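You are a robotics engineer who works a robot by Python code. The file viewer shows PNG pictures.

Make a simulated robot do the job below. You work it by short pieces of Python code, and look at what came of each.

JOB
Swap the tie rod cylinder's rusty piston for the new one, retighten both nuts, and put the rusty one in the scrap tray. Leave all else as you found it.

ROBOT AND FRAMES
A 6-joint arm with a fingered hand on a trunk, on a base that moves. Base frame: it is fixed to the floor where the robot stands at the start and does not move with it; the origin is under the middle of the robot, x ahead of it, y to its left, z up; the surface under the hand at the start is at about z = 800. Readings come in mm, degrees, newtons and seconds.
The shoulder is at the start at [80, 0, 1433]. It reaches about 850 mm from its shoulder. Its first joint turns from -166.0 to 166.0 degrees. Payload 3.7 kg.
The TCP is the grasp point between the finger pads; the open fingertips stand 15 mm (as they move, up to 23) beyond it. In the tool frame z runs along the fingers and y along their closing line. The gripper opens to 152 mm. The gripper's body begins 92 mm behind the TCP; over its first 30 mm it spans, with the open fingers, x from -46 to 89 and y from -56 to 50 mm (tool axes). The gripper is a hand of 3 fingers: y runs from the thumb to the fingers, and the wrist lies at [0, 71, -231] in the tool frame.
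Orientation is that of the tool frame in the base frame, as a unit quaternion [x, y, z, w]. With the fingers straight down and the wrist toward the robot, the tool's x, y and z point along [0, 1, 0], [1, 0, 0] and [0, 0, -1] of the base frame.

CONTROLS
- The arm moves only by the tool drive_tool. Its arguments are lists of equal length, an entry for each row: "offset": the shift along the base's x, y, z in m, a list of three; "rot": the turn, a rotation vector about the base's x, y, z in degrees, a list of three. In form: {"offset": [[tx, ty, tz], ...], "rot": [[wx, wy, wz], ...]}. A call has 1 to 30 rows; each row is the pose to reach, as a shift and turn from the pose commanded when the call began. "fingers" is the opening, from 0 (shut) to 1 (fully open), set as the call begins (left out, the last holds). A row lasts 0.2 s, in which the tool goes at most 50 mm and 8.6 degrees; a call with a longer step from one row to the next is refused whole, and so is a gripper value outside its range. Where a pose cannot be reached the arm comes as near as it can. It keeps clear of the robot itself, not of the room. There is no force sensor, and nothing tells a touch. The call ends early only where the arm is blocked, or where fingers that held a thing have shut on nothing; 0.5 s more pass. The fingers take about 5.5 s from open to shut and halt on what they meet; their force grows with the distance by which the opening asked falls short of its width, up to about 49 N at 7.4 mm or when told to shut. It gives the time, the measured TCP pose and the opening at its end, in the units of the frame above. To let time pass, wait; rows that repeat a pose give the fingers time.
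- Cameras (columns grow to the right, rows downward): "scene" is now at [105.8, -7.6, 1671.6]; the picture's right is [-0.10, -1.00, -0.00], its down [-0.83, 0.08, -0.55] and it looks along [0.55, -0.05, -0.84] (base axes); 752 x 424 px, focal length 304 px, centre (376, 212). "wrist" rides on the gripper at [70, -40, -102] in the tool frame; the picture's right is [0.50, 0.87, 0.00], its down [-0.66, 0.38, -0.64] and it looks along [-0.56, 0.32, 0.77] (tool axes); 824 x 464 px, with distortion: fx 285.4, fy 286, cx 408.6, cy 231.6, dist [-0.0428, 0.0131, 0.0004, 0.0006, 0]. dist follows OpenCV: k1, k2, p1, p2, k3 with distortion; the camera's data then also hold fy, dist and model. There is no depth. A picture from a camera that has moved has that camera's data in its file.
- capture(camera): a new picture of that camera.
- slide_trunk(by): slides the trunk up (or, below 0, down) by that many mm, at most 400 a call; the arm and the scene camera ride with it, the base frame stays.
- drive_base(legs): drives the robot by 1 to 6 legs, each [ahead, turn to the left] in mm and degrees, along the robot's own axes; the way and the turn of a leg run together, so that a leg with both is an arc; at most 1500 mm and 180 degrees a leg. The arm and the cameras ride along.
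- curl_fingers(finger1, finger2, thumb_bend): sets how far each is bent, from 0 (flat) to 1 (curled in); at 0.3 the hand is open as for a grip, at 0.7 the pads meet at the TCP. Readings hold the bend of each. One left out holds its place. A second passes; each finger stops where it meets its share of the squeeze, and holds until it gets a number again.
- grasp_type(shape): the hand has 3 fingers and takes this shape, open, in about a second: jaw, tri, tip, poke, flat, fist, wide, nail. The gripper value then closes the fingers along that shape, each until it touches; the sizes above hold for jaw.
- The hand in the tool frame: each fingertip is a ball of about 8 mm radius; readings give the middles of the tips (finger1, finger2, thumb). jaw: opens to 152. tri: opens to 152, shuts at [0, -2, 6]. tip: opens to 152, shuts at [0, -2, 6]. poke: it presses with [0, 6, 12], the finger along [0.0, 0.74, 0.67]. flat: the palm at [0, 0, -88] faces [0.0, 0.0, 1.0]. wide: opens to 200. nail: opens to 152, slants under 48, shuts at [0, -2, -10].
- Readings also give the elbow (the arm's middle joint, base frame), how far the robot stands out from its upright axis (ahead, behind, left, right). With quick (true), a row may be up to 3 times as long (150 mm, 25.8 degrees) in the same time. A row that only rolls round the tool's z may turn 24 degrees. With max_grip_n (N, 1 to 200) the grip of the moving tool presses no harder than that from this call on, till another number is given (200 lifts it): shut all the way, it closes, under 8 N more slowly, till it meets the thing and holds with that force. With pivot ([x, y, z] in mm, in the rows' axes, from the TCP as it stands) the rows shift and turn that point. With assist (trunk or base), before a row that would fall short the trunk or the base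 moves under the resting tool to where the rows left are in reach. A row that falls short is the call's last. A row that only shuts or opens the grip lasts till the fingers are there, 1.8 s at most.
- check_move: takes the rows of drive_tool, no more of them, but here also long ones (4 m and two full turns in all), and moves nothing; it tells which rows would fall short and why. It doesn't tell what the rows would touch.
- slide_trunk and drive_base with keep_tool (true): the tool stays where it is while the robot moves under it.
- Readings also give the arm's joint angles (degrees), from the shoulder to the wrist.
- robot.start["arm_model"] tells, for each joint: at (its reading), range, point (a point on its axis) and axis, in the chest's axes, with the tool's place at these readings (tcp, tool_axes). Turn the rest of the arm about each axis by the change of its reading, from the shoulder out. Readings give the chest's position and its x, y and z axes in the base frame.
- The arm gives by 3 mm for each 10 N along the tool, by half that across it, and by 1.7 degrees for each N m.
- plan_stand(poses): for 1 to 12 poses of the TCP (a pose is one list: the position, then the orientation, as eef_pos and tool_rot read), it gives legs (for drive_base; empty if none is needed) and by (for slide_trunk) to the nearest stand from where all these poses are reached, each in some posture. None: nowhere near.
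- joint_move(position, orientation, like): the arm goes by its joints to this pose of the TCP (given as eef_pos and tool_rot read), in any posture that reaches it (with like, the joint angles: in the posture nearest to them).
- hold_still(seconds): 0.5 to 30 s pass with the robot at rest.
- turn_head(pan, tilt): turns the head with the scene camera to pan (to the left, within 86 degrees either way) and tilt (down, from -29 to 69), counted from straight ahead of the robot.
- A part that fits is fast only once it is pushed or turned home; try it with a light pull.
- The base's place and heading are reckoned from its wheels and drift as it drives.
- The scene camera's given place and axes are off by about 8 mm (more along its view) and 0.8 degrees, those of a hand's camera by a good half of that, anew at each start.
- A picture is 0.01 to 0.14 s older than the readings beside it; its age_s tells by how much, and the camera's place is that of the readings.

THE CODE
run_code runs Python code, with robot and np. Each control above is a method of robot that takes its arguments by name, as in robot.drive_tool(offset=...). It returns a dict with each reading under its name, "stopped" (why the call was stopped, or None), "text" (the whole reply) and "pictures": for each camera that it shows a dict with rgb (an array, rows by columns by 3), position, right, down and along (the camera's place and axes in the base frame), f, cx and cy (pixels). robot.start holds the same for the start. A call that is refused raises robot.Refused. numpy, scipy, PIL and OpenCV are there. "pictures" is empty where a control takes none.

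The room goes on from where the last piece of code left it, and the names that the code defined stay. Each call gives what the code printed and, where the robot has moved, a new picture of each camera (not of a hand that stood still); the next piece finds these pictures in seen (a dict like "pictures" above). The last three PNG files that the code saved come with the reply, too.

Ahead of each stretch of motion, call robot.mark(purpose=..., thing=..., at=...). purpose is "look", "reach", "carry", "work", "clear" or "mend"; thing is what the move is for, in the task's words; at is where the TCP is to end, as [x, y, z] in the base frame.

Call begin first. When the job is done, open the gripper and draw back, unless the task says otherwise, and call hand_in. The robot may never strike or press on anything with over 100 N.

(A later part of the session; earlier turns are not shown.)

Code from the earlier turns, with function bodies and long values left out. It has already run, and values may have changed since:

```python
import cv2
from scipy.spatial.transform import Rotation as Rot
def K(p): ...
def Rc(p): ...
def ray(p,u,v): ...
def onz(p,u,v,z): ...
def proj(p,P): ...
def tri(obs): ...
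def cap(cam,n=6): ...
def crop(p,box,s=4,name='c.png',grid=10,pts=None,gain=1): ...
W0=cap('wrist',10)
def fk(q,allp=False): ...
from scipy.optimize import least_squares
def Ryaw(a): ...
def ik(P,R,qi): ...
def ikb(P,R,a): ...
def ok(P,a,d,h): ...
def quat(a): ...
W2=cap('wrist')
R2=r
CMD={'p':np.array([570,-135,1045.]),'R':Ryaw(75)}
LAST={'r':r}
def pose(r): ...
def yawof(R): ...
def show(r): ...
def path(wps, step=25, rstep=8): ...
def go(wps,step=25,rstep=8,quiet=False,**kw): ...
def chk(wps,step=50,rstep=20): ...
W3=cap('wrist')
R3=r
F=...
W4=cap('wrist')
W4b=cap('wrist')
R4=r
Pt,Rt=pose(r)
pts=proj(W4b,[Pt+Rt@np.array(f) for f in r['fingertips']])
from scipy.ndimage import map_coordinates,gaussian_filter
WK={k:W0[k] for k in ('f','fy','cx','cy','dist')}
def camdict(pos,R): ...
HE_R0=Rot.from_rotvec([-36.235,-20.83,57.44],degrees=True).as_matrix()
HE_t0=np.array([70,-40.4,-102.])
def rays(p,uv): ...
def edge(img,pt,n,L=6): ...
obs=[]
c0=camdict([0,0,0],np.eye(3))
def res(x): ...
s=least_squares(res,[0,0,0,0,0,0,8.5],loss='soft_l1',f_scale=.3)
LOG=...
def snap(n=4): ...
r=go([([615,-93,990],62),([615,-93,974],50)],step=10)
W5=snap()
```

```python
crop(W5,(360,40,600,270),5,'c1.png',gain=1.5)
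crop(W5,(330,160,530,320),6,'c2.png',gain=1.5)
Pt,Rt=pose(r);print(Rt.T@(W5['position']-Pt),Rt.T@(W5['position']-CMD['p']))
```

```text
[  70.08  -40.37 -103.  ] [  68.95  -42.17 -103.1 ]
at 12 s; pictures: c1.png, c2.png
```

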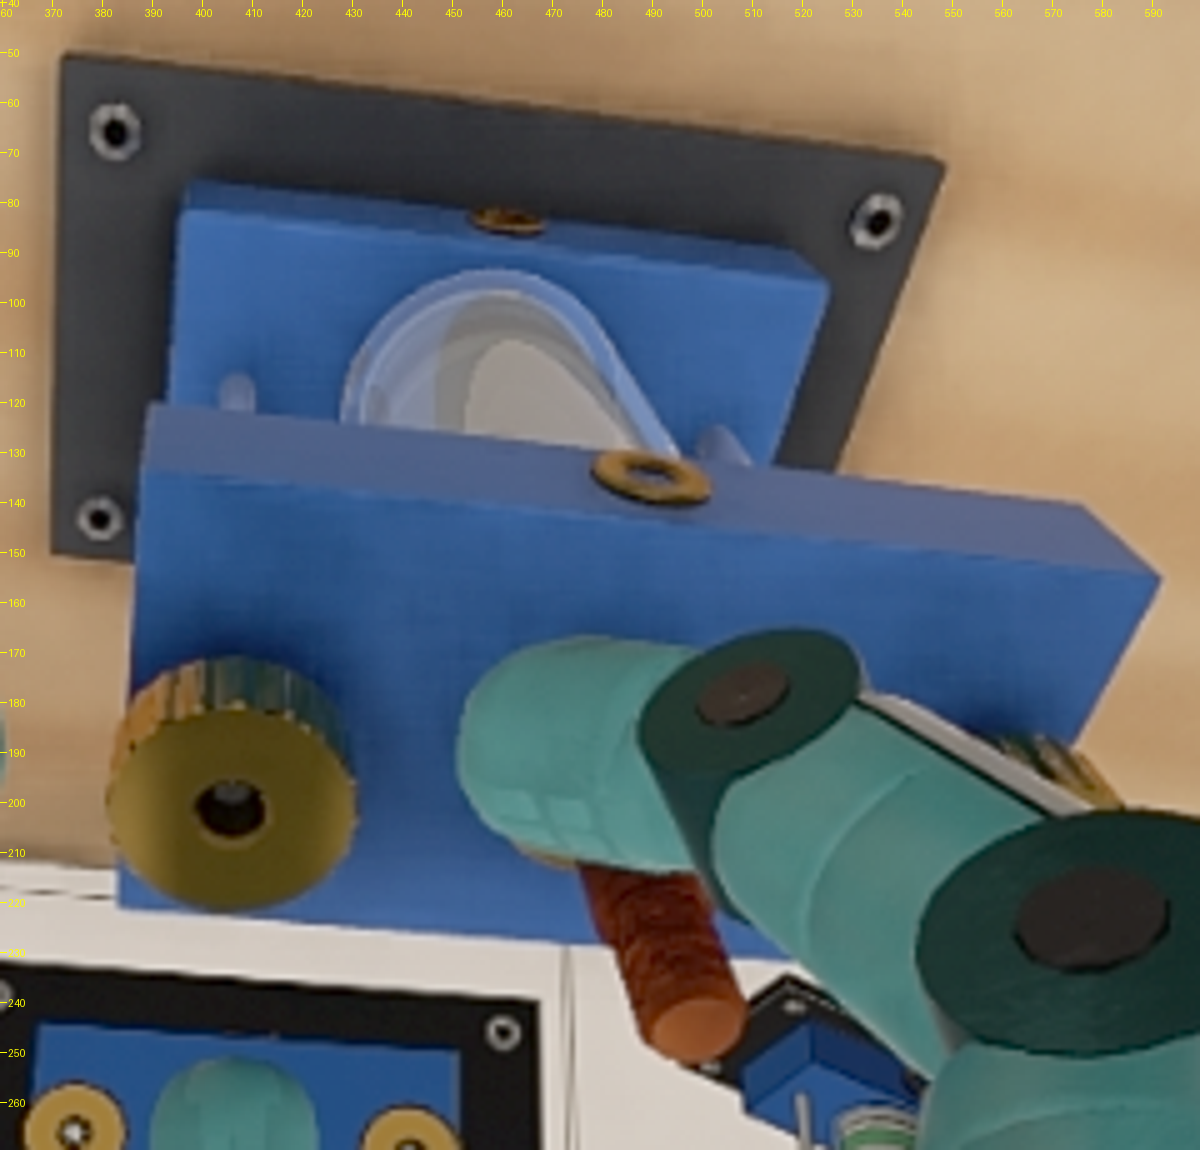

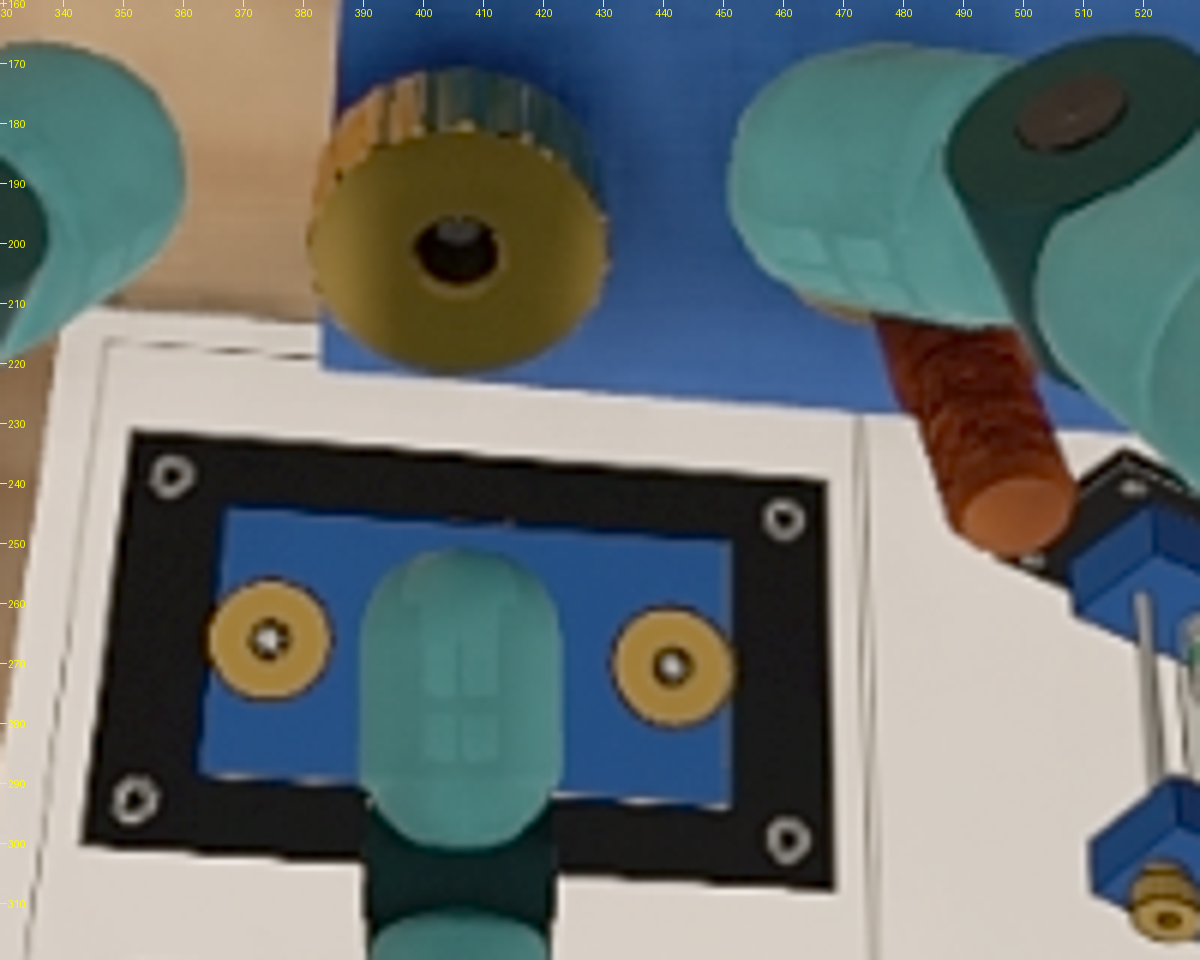

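```python
LM=[{k:v[0][1:] for k,v in F.items() if k!='bush'},{k:v[1][1:] for k,v in F.items() if k!='bush'},
 dict(s1=(397.9,50.8),s2=(376.1,120.6),s3=(520.2,104.8),nB=(408.2,166.2),c1=(406.2,104.6),c2=(378.2,183),c3=(556.4,165.5),c1b=(406.2,96.2),c3b=(546.2,153),b2=(388.1,125),b3=(511.2,112.8)),
 dict(s1=(382.5,65.9),s2=(379.5,143.3),s3=(534.8,83.8),nB=(405.5,201.5),c1=(387.8,132.7),c2=(382.7,221),c3=(591.8,155.2),c1b=(388.8,120.1),c3b=(576,140.6),b3=(525.3,96.5),rod=(498.7,245.3))]
LM[0].update(nA=(515.9,245.8),rod=(487.3,250))
def model(m):
    cx,cy,th,zs,sx,sy,zb,bx,by,zc0,zc1,zn,dn,zr=m
    Rz=Rot.from_euler('z',th,degrees=True).as_matrix()
    L=dict(s1=(-sx,-sy,zs),s2=(sx,-sy,zs),s3=(-sx,sy,zs),s4=(sx,sy,zs),nB=(0,-dn,zn),nA=(0,dn,zn),rod=(0,0,zr))
    for i,(a,b) in enumerate([(-1,-1),(1,-1),(-1,1),(1,1)]):
        L['b%d'%(i+1)]=(a*bx,b*by,zb);L['c%d'%(i+1)]=(a*bx,b*by,zc1);L['c%db'%(i+1)]=(a*bx,b*by,zc0)
    return {k:Rz@np.array(v)+[cx,cy,0] for k,v in L.items()}
M0=np.array([628,-53,-15.7,804,35,67,823,28,54,919,937,955,42,984.])
def ba(src):
    n=len(LM)
    def f(x):
        mp=model(x[:14]); dR=Rot.from_rotvec(x[17:20],degrees=True).as_matrix(); out=[x[14:17]/3,x[17:20]/.4]
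        for i in range(n):
            if not LM[i]: out.append(x[20+6*i:26+6*i]); continue
            g=LOG[i]; e=x[20+6*i:26+6*i]; Rcam=Rot.from_rotvec(e[3:],degrees=True).as_matrix()@Rc(g['W']); Rt=Rcam@HE_R0.T
            P={'cam':g['W']['position']-Rt@HE_t0,'eef':pose(g['r'])[0],'cmd':g['p']}
            P=P[src] if src in P else (P['cam']+P['eef']+P['cmd'])/3
            c=camdict(P+e[:3]+Rt@(HE_t0+x[14:17]),Rcam@dR); ks=list(LM[i])
            out+= [((proj(c,[mp[k] for k in ks])-[LM[i][k] for k in ks])/.3).ravel(),e[:3]/.6,e[3:]/.15]
        return np.concatenate(out)
    s=least_squares(f,np.r_[M0,np.zeros(6+6*n)]); sd=np.sqrt(np.diag(np.linalg.inv(s.jac.T@s.jac)))
    print(src,'cost',round(s.cost,1),'\n M',s.x[:14],'\n sd',sd[:14],'\n HE',s.x[14:20],sd[14:20]);print(s.x[20:].reshape(-1,6)); return s.x
for src in ('cam','eef','cmd','avg'): X=ba(src)
```

```text
cam cost 34.6 
 M [622.75 -53.44 -15.73 809.58  33.94  65.6  828.66  27.48  53.27 920.27
 939.05 956.77  41.55 984.55] 
 sd [1.72 1.85 0.36 4.15 0.33 0.62 4.02 0.27 0.5  3.51 3.42 3.35 0.41 3.24] 
 HE [ 4.4  -0.14 -0.01 -0.02 -0.06 -0.12] [1.89 1.75 3.   0.12 0.24 0.28]
[[-0.03 -0.01 -0.51  0.01 -0.1  -0.01]
 [-0.22 -0.42 -0.09  0.    0.09  0.05]
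 [ 0.08  0.05  0.74  0.04 -0.03 -0.16]
 [ 0.17  0.38 -0.14 -0.06  0.06  0.13]]
eef cost 33.2 
 M [623.54 -55.27 -15.66 815.07  33.19  64.14 833.67  26.89  52.12 923.17
 941.53 958.84  40.66 985.99] 
 sd [1.66 1.78 0.36 4.13 0.32 0.61 4.   0.26 0.5  3.5  3.41 3.34 0.4  3.24] 
 HE [ 1.82  0.89 -0.01 -0.05 -0.   -0.17] [1.84 1.69 3.   0.12 0.23 0.27]
[[-0.33 -0.02 -0.2   0.02 -0.11  0.01]
 [ 0.53 -0.32  0.01  0.01  0.06  0.05]
 [-0.48  0.36 -0.12  0.03 -0.01 -0.17]
 [ 0.28 -0.03  0.31 -0.06  0.06  0.12]]
cmd cost 32.3 
 M [627.4  -54.08 -15.83 810.94  33.66  65.05 829.77  27.27  52.88 920.53
 939.15 956.71  41.26 984.26] 
 sd [1.66 1.78 0.36 4.13 0.32 0.61 4.01 0.26 0.5  3.5  3.41 3.34 0.4  3.24] 
 HE [-0.6   1.67 -0.02 -0.07 -0.1  -0.04] [1.84 1.7  3.   0.12 0.23 0.27]
[[ 0.04 -0.16 -0.14  0.02 -0.12 -0.01]
 [-0.26  0.4   0.32  0.03  0.09  0.06]
 [ 0.15 -0.15 -0.15  0.02 -0.02 -0.17]
 [ 0.07 -0.09 -0.02 -0.06  0.07  0.12]]
avg cost 31.9 
 M [624.53 -54.25 -15.74 811.87  33.6   64.93 830.7   27.21  52.76 921.33
 939.92 957.45  41.15 984.94] 
 sd [1.67 1.79 0.36 4.13 0.33 0.61 4.01 0.26 0.5  3.5  3.41 3.35 0.4  3.24] 
 HE [ 1.9   0.81 -0.02 -0.04 -0.05 -0.11] [1.85 1.71 3.   0.12 0.24 0.27]
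[[-0.11 -0.06 -0.28  0.02 -0.11 -0.  ]
 [ 0.01 -0.12  0.07  0.02  0.08  0.05]
 [-0.07  0.1   0.16  0.03 -0.02 -0.17]
 [ 0.17  0.09  0.05 -0.06  0.06  0.12]]
at 12 s; pictures: none, as the robot has not moved
```

```python
NB=np.array([615.5,-93.7,957.])
robot.mark(purpose="reach",thing="right nut",at=NB.tolist())
r=go([(NB,42)],step=6,fingers=0.24)
W6=snap()
r=go([(NB,42)],fingers=0.0)
W7=snap()
crop(W6,(330,150,540,300),5,'c1.png',gain=1.5)
crop(W7,(330,150,540,300),5,'c2.png',gain=1.5)
print(r['text'])
```

```text
t 13.2 P [614.7 -94.4 958.2] yaw 42.1 tilt [0. 0.] cmd [615.5 -93.7 957. ] 42.0 gap 37.1 stop None
   tips [ 20.7  12.3   4.2 -21.2  12.2   5.2   0.  -24.3   5.6] q [5.1, 48.8, 0.0, 33.1, -29.9, -108.9, -50.1] chest [55.5, 0.5, 1458.0]
t 14.9 P [616.2 -95.9 956.6] yaw 42.1 tilt [-0.1   0.05] cmd [615.5 -93.7 957. ] 42.0 gap 23.0 stop None
   tips [ 17.3  10.3   5.1 -11.5   7.1   4.    0.1 -17.4   5.6] q [5.2, 48.9, 0.0, 32.7, -29.9, -108.6, -50.1] chest [57.0, -0.9, 1458.0]
clock: 14.9
eef_pos: [616.2, -95.9, 956.6]
tool_rot: [0.406, 0.914, 0.0, -0.001]
finger_gap: 23.0
shape: tri
bend: [0.64, 0.68, 0.64]
fingertips: [[17.3, 10.3, 5.1], [-11.5, 7.1, 4.0], [0.1, -17.4, 5.6]]
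joint angles: [5.2, 48.9, 0.0, 32.7, -29.9, -108.6, -50.1]
elbow: [415.4, -25.6, 1262.3]
joints allow a turn about the tool's z of: [10.0, -120.0]
trunk travel left (down, up): [-818.0, 22.0]
robot x, y, heading: [54.1, 2.5, 0.1]
stands out: [662.0, 268.0, 304.0, 304.0]
chest position: [57.0, -0.9, 1458.0]
chest axes: [[1.0, -0.0009, -0.0009], [0.0009, 1.0, 0.0006], [0.0009, -0.0006, 1.0]]
head pan, tilt: [-5.5, 56.6]
at 15 s; pictures: scene, wrist, c1.png, c2.png
```

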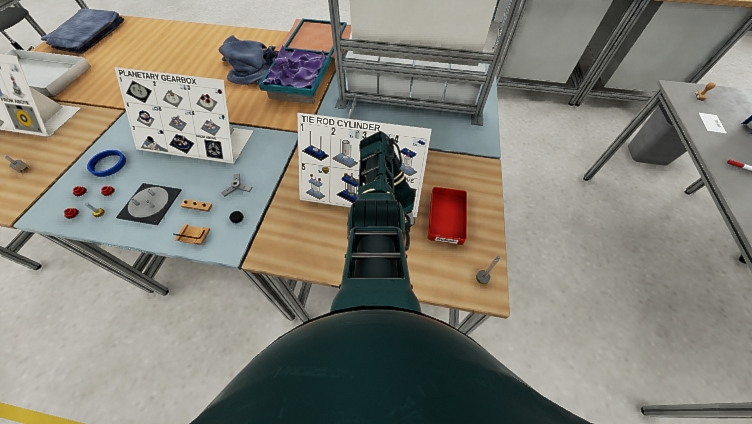

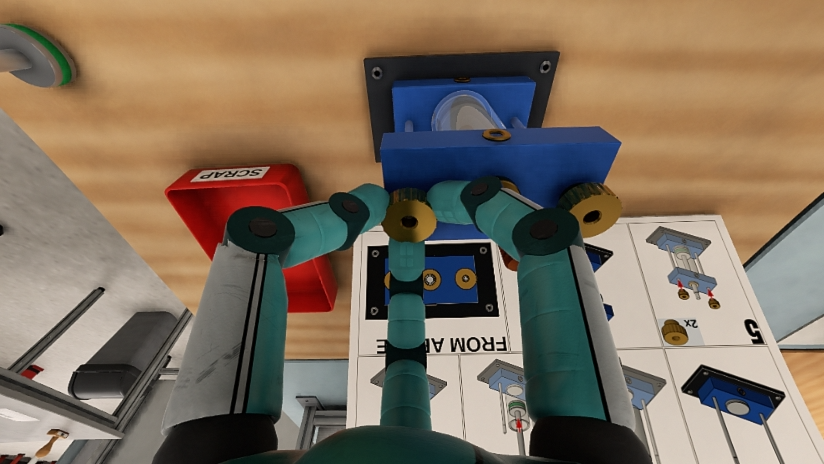

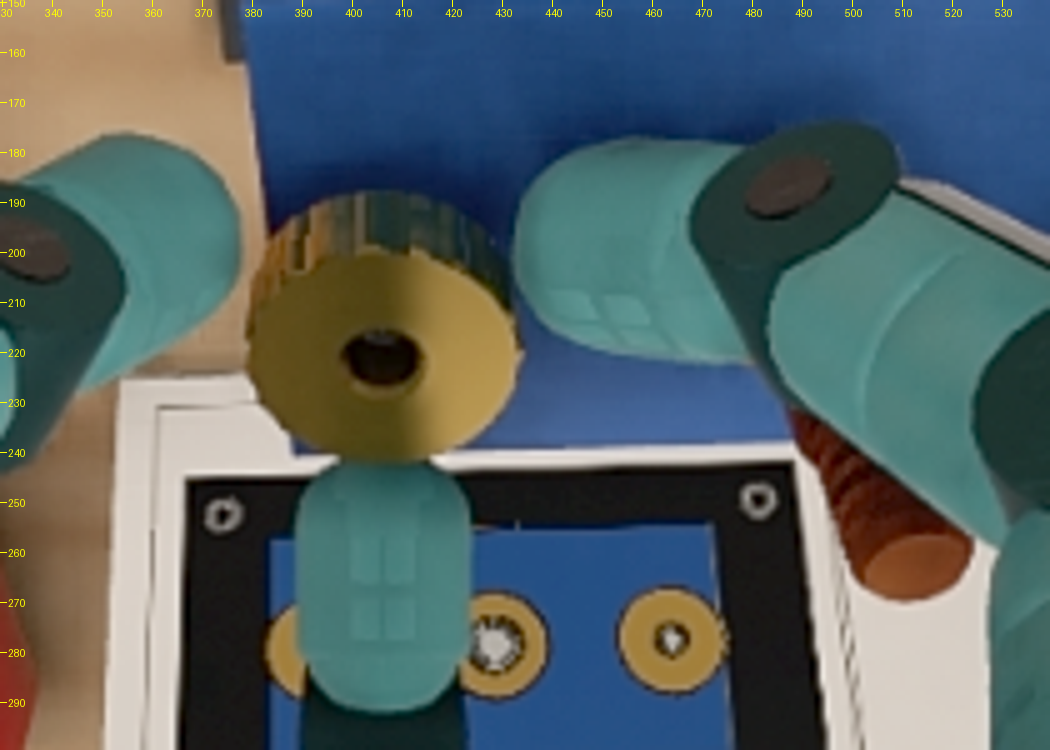

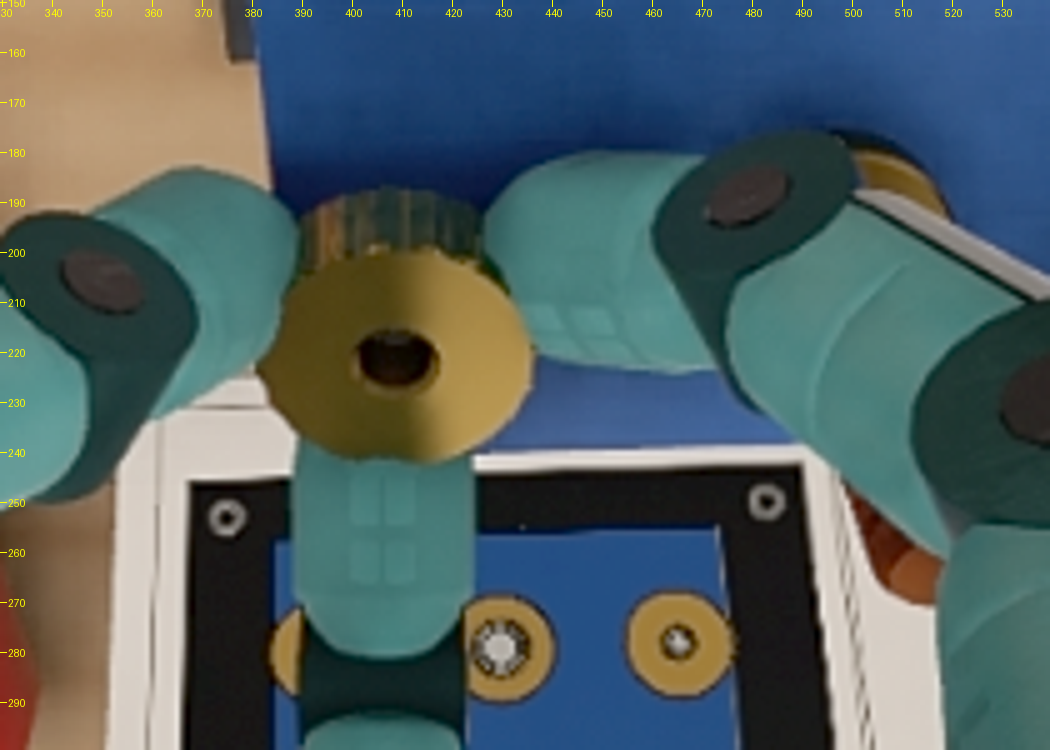

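```python
def center(r):
    ft=np.array(r['fingertips']); A=np.c_[2*ft[:,:2],np.ones(3)]; s=np.linalg.solve(A,(ft[:,:2]**2).sum(1))
    return np.array([s[0],s[1],ft[:,2].mean()]),np.sqrt(s[2]+s[0]**2+s[1]**2)
print(center(r))
C=np.array([612.3,-92.3,957.])
robot.mark(purpose="work",thing="right nut",at=C.tolist())
wps=[(C+Rot.from_euler('z',d,degrees=True).apply(NB-C),42+d) for d in np.arange(8,65,8)]
r=go(wps);print(center(r))
W8=snap()
crop(W8,(280,130,540,320),4,'c1.png',gain=1.5)
```

```text
(array([ 3.93, -0.59,  4.9 ]), np.float64(17.241796137458675))
t 17.0 P [616.6 -92.3 955.6] yaw 105.7 tilt [-0.23 -0.03] cmd [614.96 -90.04 957.  ] 106.0 gap 23.4 stop None
   tips [ 17.3  10.3   5.1 -10.7   5.9   3.2   0.3 -16.6   5.7] q [2.8, 29.4, 0.0, 70.2, -37.7, -85.8, -110.6] chest [57.3, -1.0, 1458.0]
(array([ 4.66, -0.53,  4.67]), np.float64(16.6487145835375))
at 17 s; pictures: scene, wrist, c1.png
```

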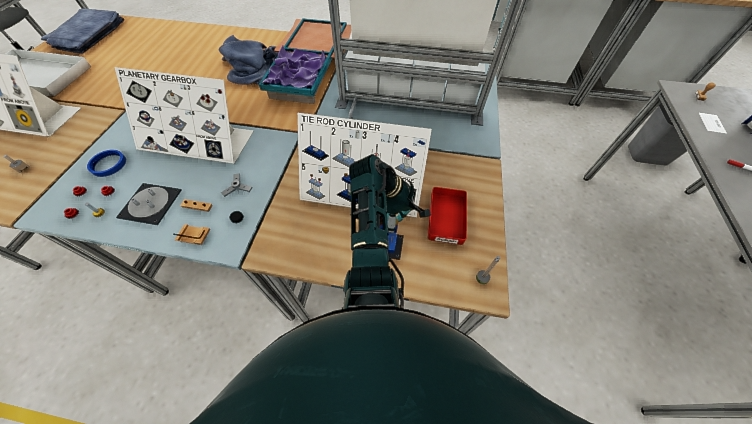

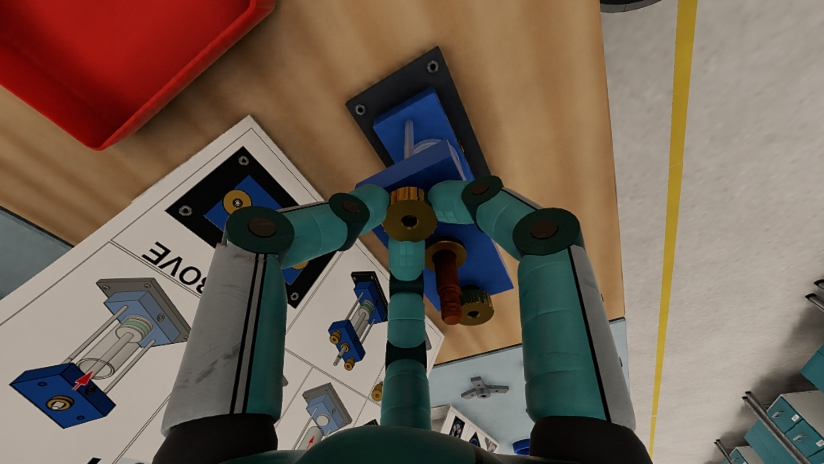

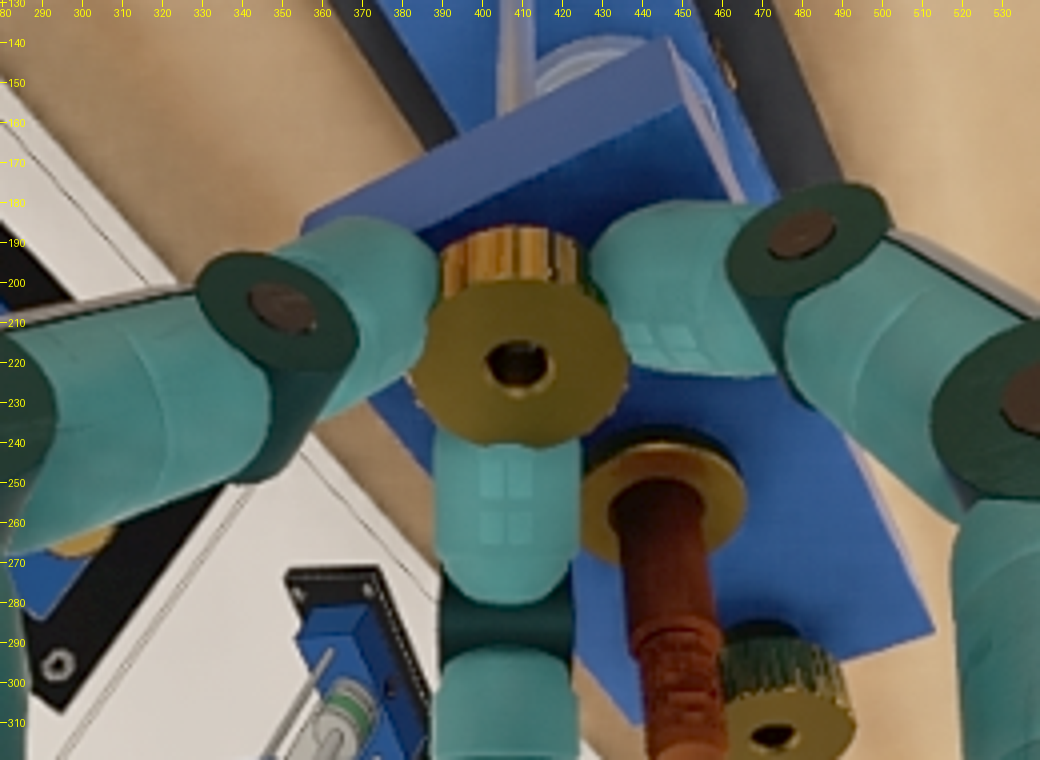

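```python
def grip(f,**kw):
    r=go([(CMD['p'],None)],fingers=f,quiet=True,**kw); c,R_=center(r)
    print('grip',f,'t',r['clock'],'gap',r['finger_gap'],'ctr',c,round(R_,1),'P',r['eef_pos'],'chest',r['chest position']); return r
r=grip(0.23); W9=snap()
r=go([(C,98),(C,38)],rstep=8.5); W10=snap()
r=grip(0,max_grip_n=20); W11=snap()
crop(W9,(330,30,540,340),3.5,'c1.png',gain=1.5)
crop(W10,(340,40,640,280),4,'c2.png',gain=1.5)
```

```text
grip 0.23 t 18.1 gap 34.8 ctr [ 3.84 -1.74  4.83] 22.7 P [615.1, -90.8, 956.6] chest [55.3, -0.3, 1458.1]
t 20.4 P [613.3 -93.3 957.5] yaw 37.9 tilt [ 0.11 -0.31] cmd [612.3 -92.3 957. ] 38.0 gap 32.9 stop None
   tips [ 21.3  12.7   5.9 -17.2  10.2   5.1   0.2 -22.4   5.2] q [5.1, 48.9, 0.0, 33.0, -28.3, -110.8, -46.2] chest [56.1, -0.1, 1458.6]
grip 0 t 21.9 gap 22.1 ctr [-1.78  1.63  4.83] 17.6 P [609.2, -93.3, 955.9] chest [55.4, -0.6, 1457.6]
at 22 s; pictures: scene, wrist, c1.png, c2.png
```

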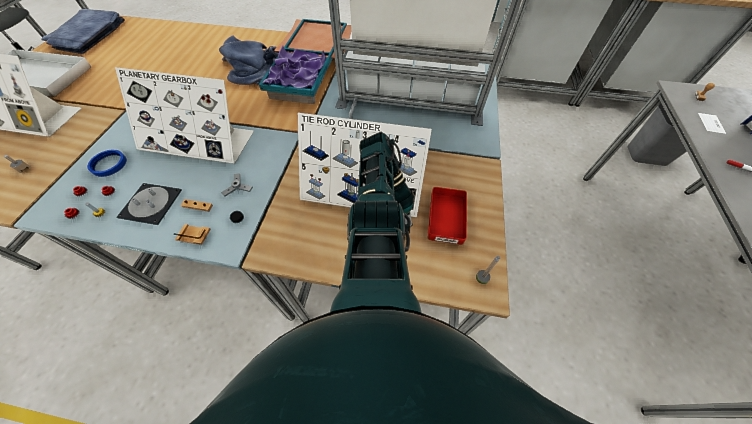

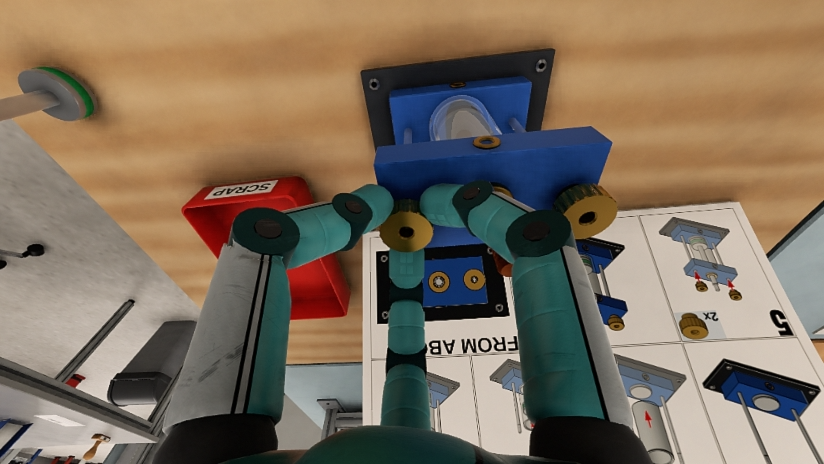

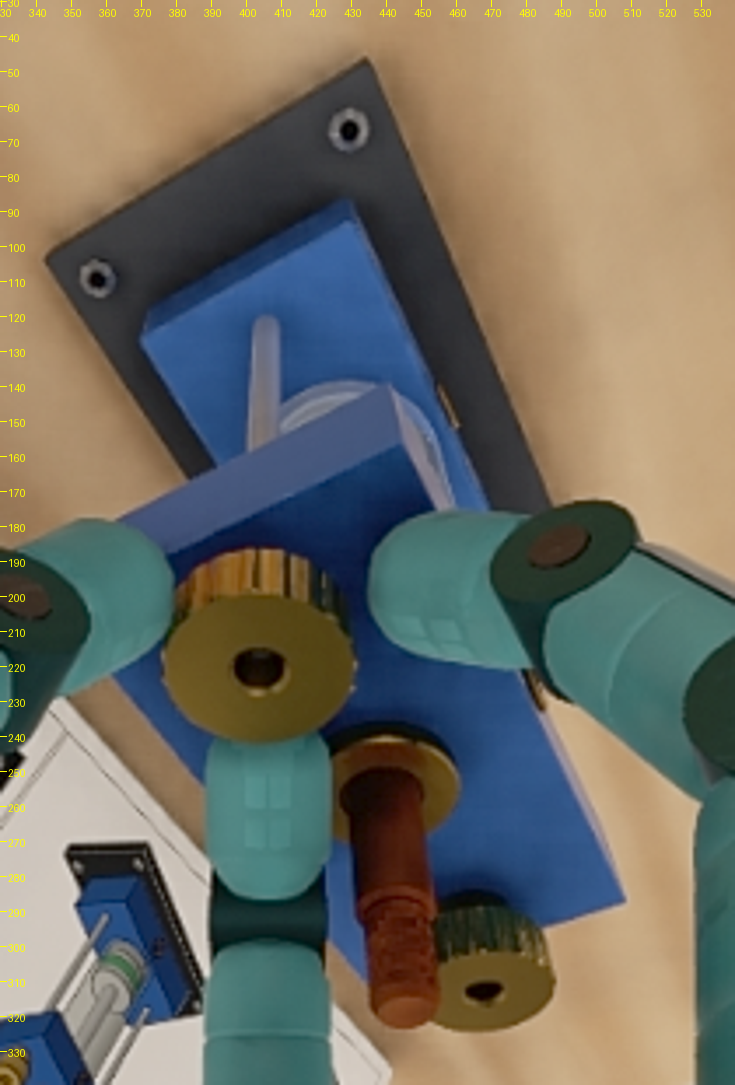

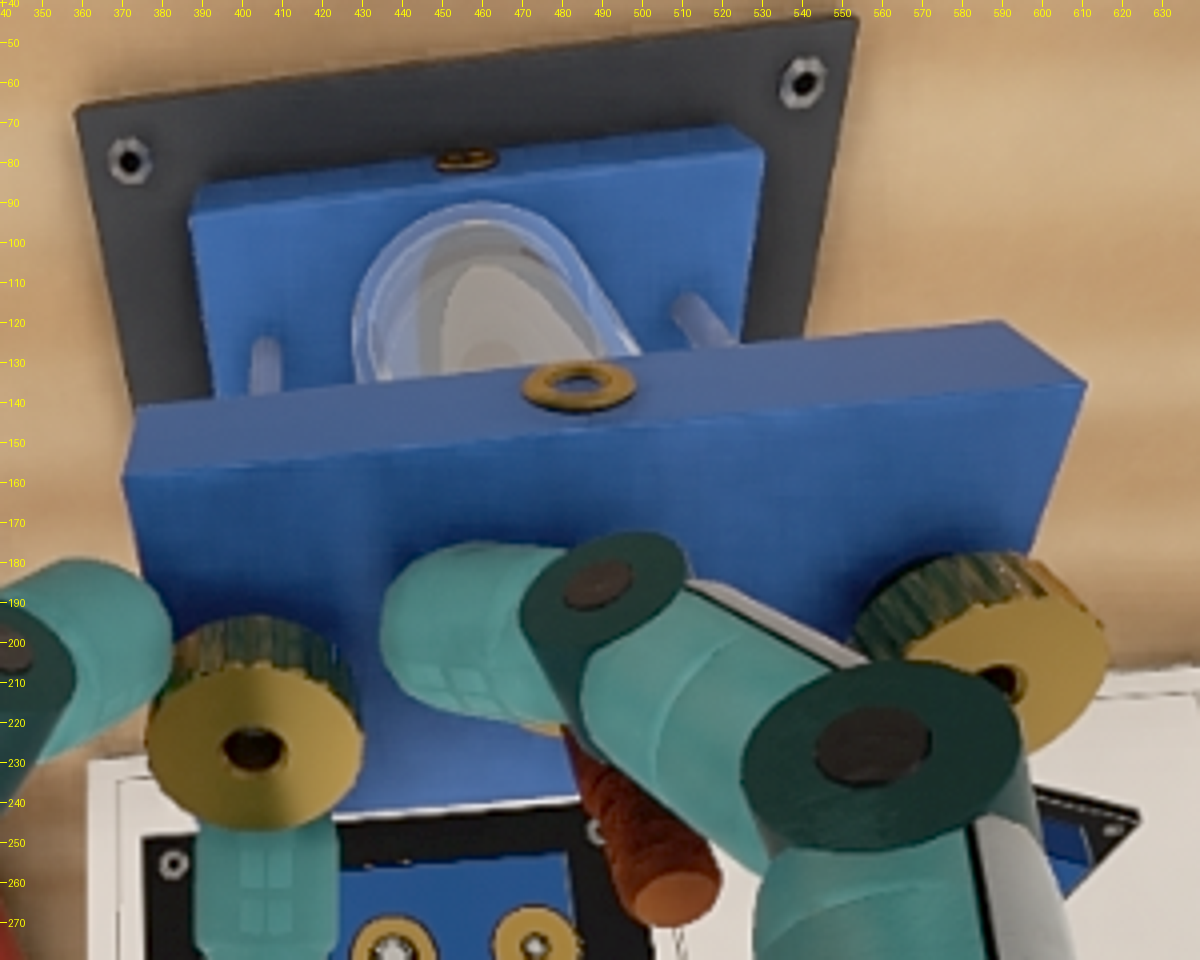

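```python
LM+= [{}, {}, {},
 dict(s1=(429.4,66.6),s2=(357.3,108.9),nB=(403.3,220.6),c1=(445.3,156.7),c1b=(441.3,139.2),c3=(508.3,286.8),b1=(431.2,92),b2=(369.8,126.6),nA=(467.8,312.7),rod=(444.5,318.3)),
 dict(s1=(371.9,79.7),s3=(540.5,60.1),nB=(403.1,226.6),c1=(369.8,159.1),c1b=(373.3,141.5),c3=(611.3,135.3),c3b=(590.2,119.6),b1=(386.4,93.7),b3=(530.8,77.4),rod=(507.8,264))]
X=ba('cmd')
MP=model(X[:14]);print(MP['nB'],MP['nA'])
```

```text
cmd cost 80.0 
 M [623.93 -52.69 -15.68 809.83  33.84  65.43 829.1   27.45  53.17 919.48
 938.4  955.89  41.38 983.55] 
 sd [0.73 0.75 0.34 3.59 0.24 0.45 3.52 0.19 0.37 3.23 3.18 3.15 0.3  3.1 ] 
 HE [ 3.63  0.66 -0.14 -0.17 -0.03 -0.15] [0.89 0.87 3.   0.09 0.22 0.26]
[[ 0.06  0.11 -0.19  0.06 -0.12  0.02]
 [-0.13  0.94  0.41  0.05  0.11  0.08]
 [ 0.22 -0.06 -0.12  0.03 -0.   -0.15]
 [-0.19 -0.9  -0.32 -0.02  0.09  0.14]
 [ 0.   -0.   -0.    0.    0.    0.  ]
 [ 0.   -0.    0.    0.   -0.    0.  ]
 [-0.   -0.    0.    0.    0.    0.  ]
 [-0.01 -0.49  0.27  0.04 -0.11  0.09]
 [ 0.06  0.41 -0.05 -0.05  0.04 -0.18]]
[612.74 -92.54 955.89] [635.11 -12.85 955.89]
at 22 s; pictures: none, as the robot has not moved
```

```python
C=np.array([612.7,-92.5,957.])
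def roll(a,**kw):
    r=go([(CMD['p'],a)],rstep=23.9,quiet=True,**kw); P,R=pose(r); c,R_=center(r)
    print('roll',a,'yaw %.1f'%yawof(R),'gap',r['finger_gap'],'ctr',c,'P',P,'chest',r['chest position'],r['stopped']); return r
r=roll(109.5); 
r=grip(0.24); SB=[snap()]
r=go([(C,101.5),(C,38.5)],rstep=8.5)
r=grip(0,max_grip_n=12)
r=roll(110)
r=grip(0.24); SB.append(snap())
crop(SB[0],(330,30,540,340),3.5,'c1.png',gain=1.5)
crop(SB[1],(330,30,540,340),3.5,'c2.png',gain=1.5)
```

```text
roll 109.5 yaw 109.3 gap 21.4 ctr [-1.81  0.88  5.4 ] P [611.9 -94.7 956.9] chest [54.8, -2.5, 1457.1] None
grip 0.24 t 24.5 gap 37.1 ctr [0.02 0.02 5.63] 25.7 P [612.1, -93.5, 958.6] chest [55.1, -0.3, 1457.5]
t 26.9 P [612.3 -92.3 956.5] yaw 38.3 tilt [-0.05 -0.1 ] cmd [612.7 -92.5 957. ] 38.5 gap 37.2 stop None
   tips [ 22.4  12.7   6.  -22.3  12.8   5.8   0.4 -25.7   5.1] q [5.2, 49.2, 0.0, 32.1, -28.3, -110.2, -46.4] chest [55.0, -0.4, 1457.5]
grip 0 t 28.3 gap 21.8 ctr [-1.2  -0.19  6.2 ] 18.3 P [612.4, -92.3, 956.5] chest [55.1, -0.5, 1457.5]
roll 110 yaw 109.9 gap 22.2 ctr [-0.97 -0.31  5.53] P [612.  -92.8 956.4] chest [54.7, 0.3, 1457.6] None
grip 0.24 t 30.5 gap 36.6 ctr [-0.29  0.43  6.  ] 25.7 P [613.0, -91.9, 956.2] chest [55.4, -0.3, 1458.2]
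at 31 s; pictures: scene, wrist, c1.png, c2.png
```

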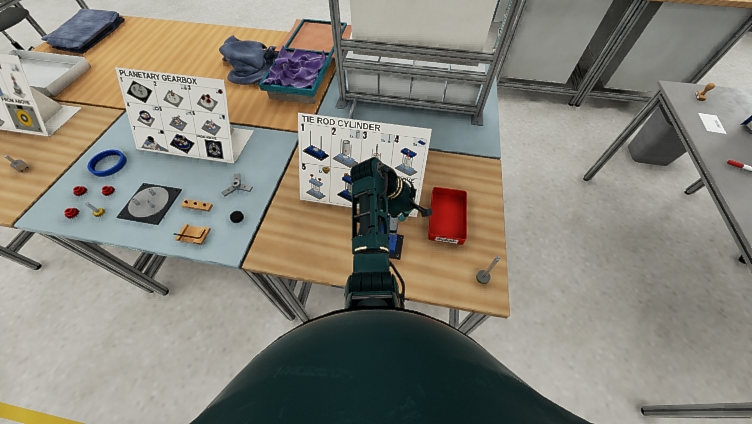

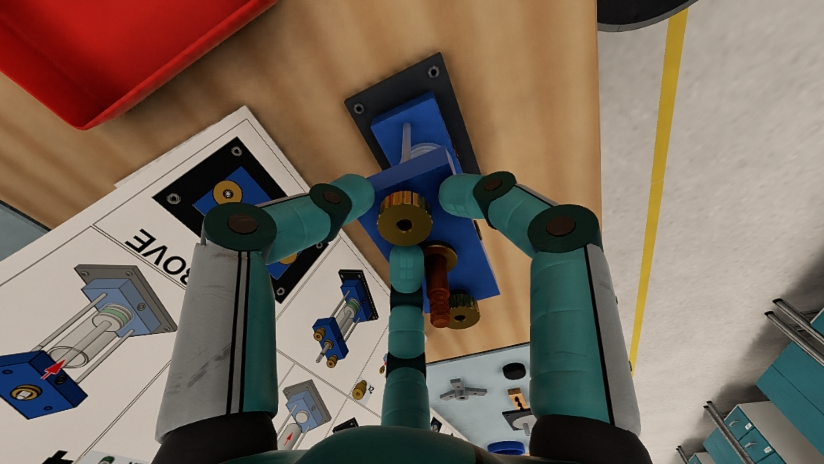

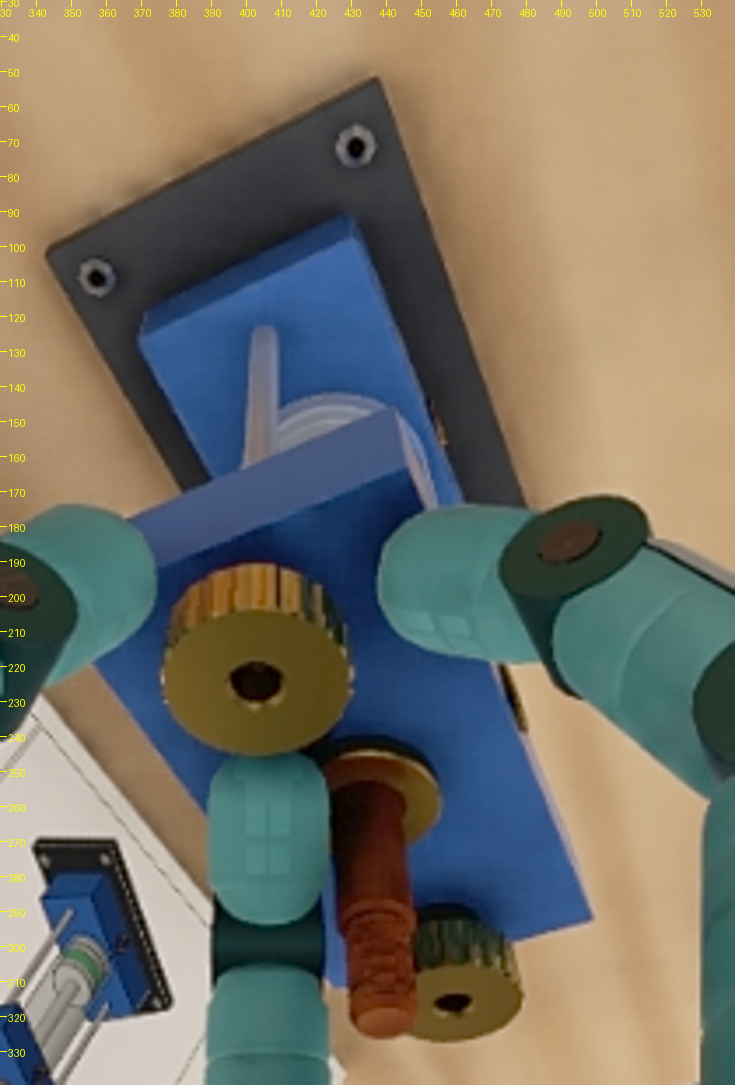

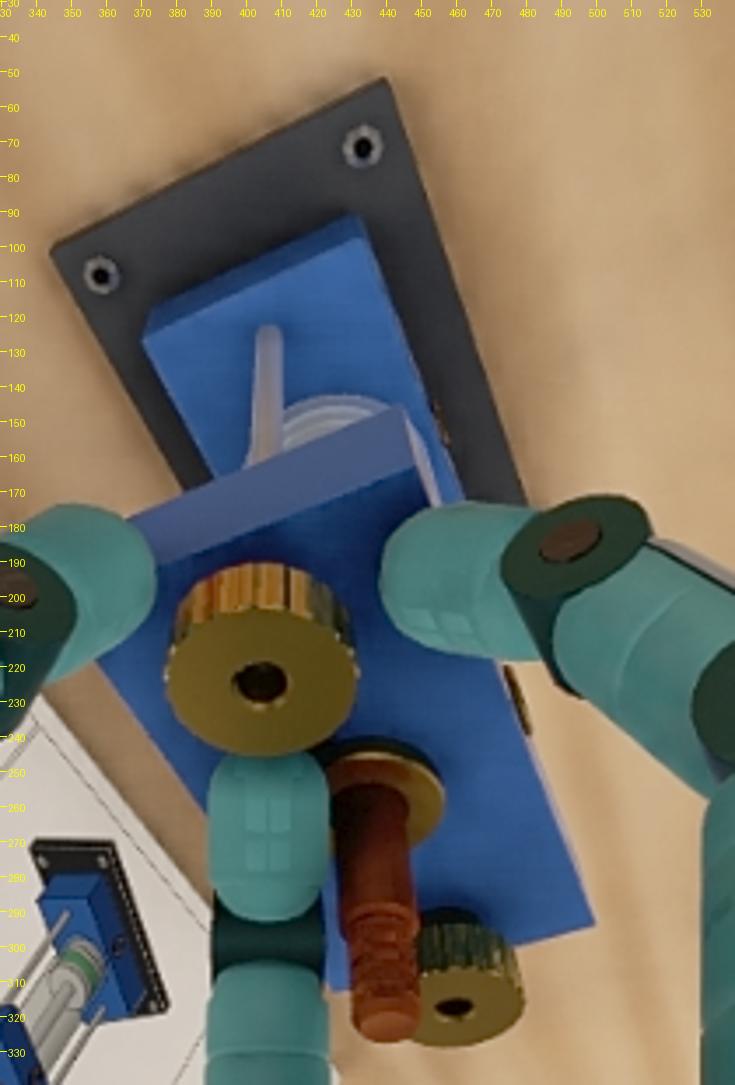

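```python
HE_t=HE_t0+X[14:17]; HE_R=HE_R0@Rot.from_rotvec(X[17:20],degrees=True).as_matrix()
def prep(g):
    if 'img' not in g:
        a=g['W']['rgb'].astype(float); g['img']=gaussian_filter(a,(.5,.5,0))
        R_,G,B=a[...,0],a[...,1],a[...,2]
        m=((G>R_*1.35+3)&(G>B*.85)&(B>R_*1.2)).astype(np.uint8)
        m=cv2.morphologyEx(m,cv2.MORPH_OPEN,np.ones((7,7)))
        m=cv2.morphologyEx(m,cv2.MORPH_CLOSE,cv2.getStructuringElement(cv2.MORPH_ELLIPSE,(21,21)))
        g['mask']=cv2.dilate(m,np.ones((7,7)))>0
    return g
def cam0(g,src='avg'):
    Rt=Rc(g['W'])@HE_R0.T
    P=g['p'] if src=='cmd' else (g['W']['position']-Rt@HE_t0+pose(g['r'])[0])/2
    return P+Rt@HE_t,Rt@HE_R
def toolpose(o,R): Rt=R@HE_R.T; return o-Rt@HE_t,Rt
D=WK['dist']
def pj(o,R,P):
    c=(np.atleast_2d(P)-o)@R; x=c[:,0]/c[:,2];y=c[:,1]/c[:,2];r2=x*x+y*y;k=1+D[0]*r2+D[1]*r2*r2
    return np.c_[WK['f']*(x*k+2*D[2]*x*y+D[3]*(r2+2*x*x))+WK['cx'],WK['fy']*(y*k+D[2]*(r2+2*y*y)+2*D[3]*x*y)+WK['cy']]
def edges_(img,uv,n,L):
    s=np.arange(-L-.5,L+.51,.25); U=uv[:,None,:]+s[None,:,None]*n[:,None,:]
    v=np.stack([map_coordinates(img[...,c],[U[...,1],U[...,0]],order=1,mode='nearest') for c in range(3)],-1)
    g=np.linalg.norm(v[:,4:]-v[:,:-4],axis=-1); s=s[2:-2]; i=g.argmax(1); gm=g.max(1)
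    w=np.clip(g-gm[:,None]*.5,0,None)*(np.abs(s[None]-s[i][:,None])<=1.25)+1e-9
    return uv+n*((w@s)/w.sum(1))[:,None],gm*((i>0)&(i<len(s)-1))
def seg(a,b,n):
    a=np.array(a,float);b=np.array(b,float);t=np.linspace(.05,.95,n)[:,None]; return a+(b-a)*t,np.tile((b-a)/np.linalg.norm(b-a),(n,1))
def rect(x,y,z,n=14): return [seg((-x,-y,z),(x,-y,z),n),seg((-x,y,z),(x,y,z),n),seg((-x,-y,z),(-x,y,z),2*n),seg((x,-y,z),(x,y,z),2*n)]
def circ(c,r,n=24):
    t=np.arange(n)*2*np.pi/n; return np.array(c)+r*np.c_[np.cos(t),np.sin(t),0*t],np.c_[-np.sin(t),np.cos(t),0*t]
def hitbox(o,P,lo,hi):
    d=o-P; t1=(np.array(lo)-P)/d;t2=(np.array(hi)-P)/d
    a=np.minimum(t1,t2).max(1);b=np.maximum(t1,t2).min(1); return (b>np.maximum(a,0))
def hitcyl(o,P,c,r,z0,z1):
    h=np.zeros(len(P),bool)
    for z in np.linspace(z0,z1,25):
        t=(z-P[:,2])/(o[2]-P[:,2]); Q=P+(o-P)*t[:,None]; h|=(t>1e-3)&(np.hypot(Q[:,0]-c[0],Q[:,1]-c[1])<r)
    return h
G=dict(px=42.,py=73.5,zp=808.5,sx=33.84,sy=65.43,zs=809.8,rs=2.,bx=27.45,by=53.17,zb=829.1,cx=27.45,cy=53.17,zc0=919.5,zc1=938.4,ox=0.,oy=0.,oth=0.)
CY=dict(c=np.array([623.93,-52.69,0]),R=Rot.from_euler('z',-15.68,degrees=True).as_matrix())
def toL(o,R): return (o-CY['c'])@CY['R'],CY['R'].T@R
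def toW(o,R): return CY['R']@o+CY['c'],CY['R']@R
def geom(G,capon=True):
    E=rect(G['px'],G['py'],G['zp'])+rect(G['bx'],G['by'],G['zb'],10)+[circ((a*G['sx'],b*G['sy'],G['zs']),G['rs'],12) for a in(-1,1) for b in (-1,1)]
    nb=sum(len(e[0]) for e in E)
    if capon:
        Rz=Rot.from_euler('z',G['oth'],degrees=True).as_matrix()
        E+=[(p@Rz.T+[G['ox'],G['oy'],0],t@Rz.T) for p,t in rect(G['cx'],G['cy'],G['zc0'])+rect(G['cx'],G['cy'],G['zc1'])]
    return np.vstack([e[0] for e in E]),np.vstack([e[1] for e in E]),nb
def visible(o,P,nb,capon=True):
    h=hitbox(o,P,(-G['bx']+.5,-G['by']+.5,800),(G['bx']-.5,G['by']-.5,G['zb']-.5))|hitcyl(o,P,(0,0),24,829,919)
    if capon:
        h[:nb]|=hitbox(o,P[:nb],(-G['cx']-2,-G['cy']-2,G['zc0']-1),(G['cx']+2,G['cy']+2,G['zc1']+1))
        h|=hitbox(o,P,(-G['cx']+1.2,-G['cy']+1.2,G['zc0']+.5),(G['cx']-1.2,G['cy']-1.2,G['zc1']-.5))
        for y in(-41.4,41.4): h|=hitcyl(o,P,(0,y),14,945,962)
        h|=hitcyl(o,P,(0,0),7,940,985)
    return ~h
def match(g,o,R,P,T,vis,L,gmin=5):
    uv=pj(o,R,P); t=pj(o,R,P+T*.1)-uv; t/=np.linalg.norm(t,axis=1)[:,None]; n=np.c_[-t[:,1],t[:,0]]
    ok=vis&(uv[:,0]>5)&(uv[:,0]<818)&(uv[:,1]>5)&(uv[:,1]<458)
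    ui=np.clip(uv.round().astype(int),0,[823,463]); ok&=~g['mask'][ui[:,1],ui[:,0]]
    e,gm=edges_(g['img'],uv,n,L); ok&=gm>gmin
    return np.where(ok)[0],e[ok],n[ok]
def track(g,capon=True,usecap=True,Ls=(5,3,2,1.5),extra=None,init=None):
    prep(g); o0,R0_=toL(*cam0(g)); o,R=(o0,R0_) if init is None else init; P,T,nb=geom(G,capon); x=np.zeros(6)
    for L in Ls:
        v=visible(o,P,nb,capon)
        if extra is not None: v&=~extra(o,P)
        if not usecap: v[nb:]=False
        i,e,n=match(g,o,R,P,T,v,L)
        def f(x): return np.r_[((pj(o0+x[:3],Rot.from_rotvec(x[3:],degrees=True).as_matrix()@R0_,P[i])-e)*n).sum(1),x[:3]*.1,x[3:]*2]
        s=least_squares(f,x,loss='soft_l1' if L>2.5 else 'cauchy',f_scale=.3); x=s.x; o=o0+x[:3];R=Rot.from_rotvec(x[3:],degrees=True).as_matrix()@R0_
    g['cam']=(o,R); g['m']=(i,e,n); g['fit']=(len(i),round(float(np.median(np.abs(s.fun))),2),x); return o,R
for g in LOG: track(g); print(g['fit'])
keys=[k for k in G if k not in('zc1','cy')]
def joint(gs):
    def f(x):
        G2=dict(G);G2.update(zip(keys,x[:len(keys)])); P,T,nb=geom(G2); out=[]
        for k,g in enumerate(gs):
            y=x[len(keys)+6*k:][:6]; o,R=g['cam']; i,e,n=g['m']
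            out+=[((pj(o+y[:3],Rot.from_rotvec(y[3:],degrees=True).as_matrix()@R,P[i])-e)*n).sum(1),y*.05]
        return np.concatenate(out)
    s=least_squares(f,np.r_[[G[k] for k in keys],np.zeros(6*len(gs))],loss='cauchy',f_scale=.3,max_nfev=30)
    G.update(zip(keys,s.x[:len(keys)])); print({k:round(float(v),2) for k,v in G.items()},np.median(np.abs(s.fun)))
for it in range(3):
    joint(LOG)
    for g in LOG: track(g)
for g in LOG: print(g['fit'],toolpose(*toW(*g['cam']))[0]-g['p'])
g=LOG[-1];crop(g['W'],(330,30,540,340),3.5,'c1.png',gain=1.5,pts=pj(*g['cam'],geom(G)[0][g['m'][0]]))
```

```text
(194, 0.14, array([ 0.59,  1.93, -1.68, -0.21,  0.14, -0.16]))
(161, 0.14, array([-2.3 , -1.86, -4.01,  0.67, -0.77,  0.02]))
(170, 0.21, array([-2.8 , -0.96, -3.49,  0.66, -0.86, -0.13]))
(158, 0.2, array([-2.26,  0.51, -3.73,  0.36, -0.98,  0.07]))
(140, 0.21, array([ 0.41, -0.44, -6.82,  0.29, -0.63, -0.06]))
(145, 0.25, array([-3.08,  0.29, -3.51,  0.22, -1.14, -0.01]))
(137, 0.14, array([ 0.45, -0.84, -3.48,  0.86, -0.34, -0.  ]))
(140, 0.15, array([-0.19, -0.03, -3.45,  0.87, -0.39,  0.08]))
(138, 0.2, array([-1.14, -0.24, -5.7 ,  0.41, -0.85, -0.02]))
(148, 0.31, array([-1.74,  4.81, -3.1 , -0.65, -0.99, -0.35]))
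(136, 0.24, array([ 0.8 ,  2.3 , -1.59, -0.15, -0.27, -0.13]))
(132, 0.25, array([ 0.66,  1.69, -1.38, -0.13, -0.26,  0.01]))
{'px': 42.83, 'py': 74.55, 'zp': 807.77, 'sx': 33.83, 'sy': 65.7, 'zs': 808.71, 'rs': 2.34, 'bx': 27.82, 'by': 53.33, 'zb': 828.27, 'cx': 27.31, 'cy': 53.17, 'zc0': 919.28, 'zc1': 938.4, 'ox': 0.4, 'oy': -1.26, 'oth': -0.04} 0.12886657285831776
{'px': 43.28, 'py': 75.05, 'zp': 807.49, 'sx': 34.2, 'sy': 65.81, 'zs': 809.27, 'rs': 2.61, 'bx': 27.95, 'by': 53.41, 'zb': 828.09, 'cx': 27.3, 'cy': 53.17, 'zc0': 919.01, 'zc1': 938.4, 'ox': 0.76, 'oy': -1.32, 'oth': -0.03} 0.14157039128662177
{'px': 43.3, 'py': 75.07, 'zp': 807.57, 'sx': 34.22, 'sy': 65.57, 'zs': 810.73, 'rs': 2.84, 'bx': 27.73, 'by': 53.02, 'zb': 829.73, 'cx': 27.3, 'cy': 53.17, 'zc0': 918.71, 'zc1': 938.4, 'ox': 1.49, 'oy': -0.24, 'oth': 0.05} 0.1392523497490336
(208, 0.2, array([ 4.38, -0.11, -3.47,  0.31,  0.52, -0.01])) [ 4.03 -0.54 -3.16]
(175, 0.12, array([ 3.41, -0.64, -1.52,  0.19,  0.58, -0.03])) [ 2.01 -0.25 -0.99]
(176, 0.15, array([ 2.74,  0.03, -1.13,  0.23,  0.49, -0.12])) [ 2.44 -1.21 -1.65]
(157, 0.19, array([ 2.31,  0.49, -1.1 ,  0.1 ,  0.36,  0.06])) [ 1.55 -1.79 -0.96]
(131, 0.2, array([ 1.62, -0.56, -1.12,  0.16,  0.16, -0.1 ])) [ 0.51 -1.54  0.08]
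(129, 0.18, array([ 1.15,  0.07, -1.29,  0.23,  0.21, -0.05])) [ 1.53 -3.19 -1.69]
(151, 0.14, array([ 4.51, -0.68, -1.25,  0.37,  0.83,  0.05])) [ 4.69 -1.98 -2.1 ]
(158, 0.14, array([ 3.91,  0.18, -1.2 ,  0.37,  0.79,  0.11])) [ 2.31 -0.73 -1.07]
(124, 0.18, array([ 0.94,  1.3 , -1.28, -0.02,  0.11, -0.14])) [ 1.71 -0.19 -0.59]
(122, 0.12, array([ 1.34,  1.44, -0.33, -0.05,  0.11, -0.1 ])) [-1.16 -0.45 -1.  ]
(156, 0.17, array([ 5.  ,  0.77, -1.42,  0.35,  0.89, -0.01])) [ 2.9  -0.07 -0.47]
(155, 0.13, array([ 4.5 ,  0.13, -1.15,  0.37,  0.83,  0.06])) [ 3.58  0.37 -1.42]
at 31 s; pictures: c1.png
```

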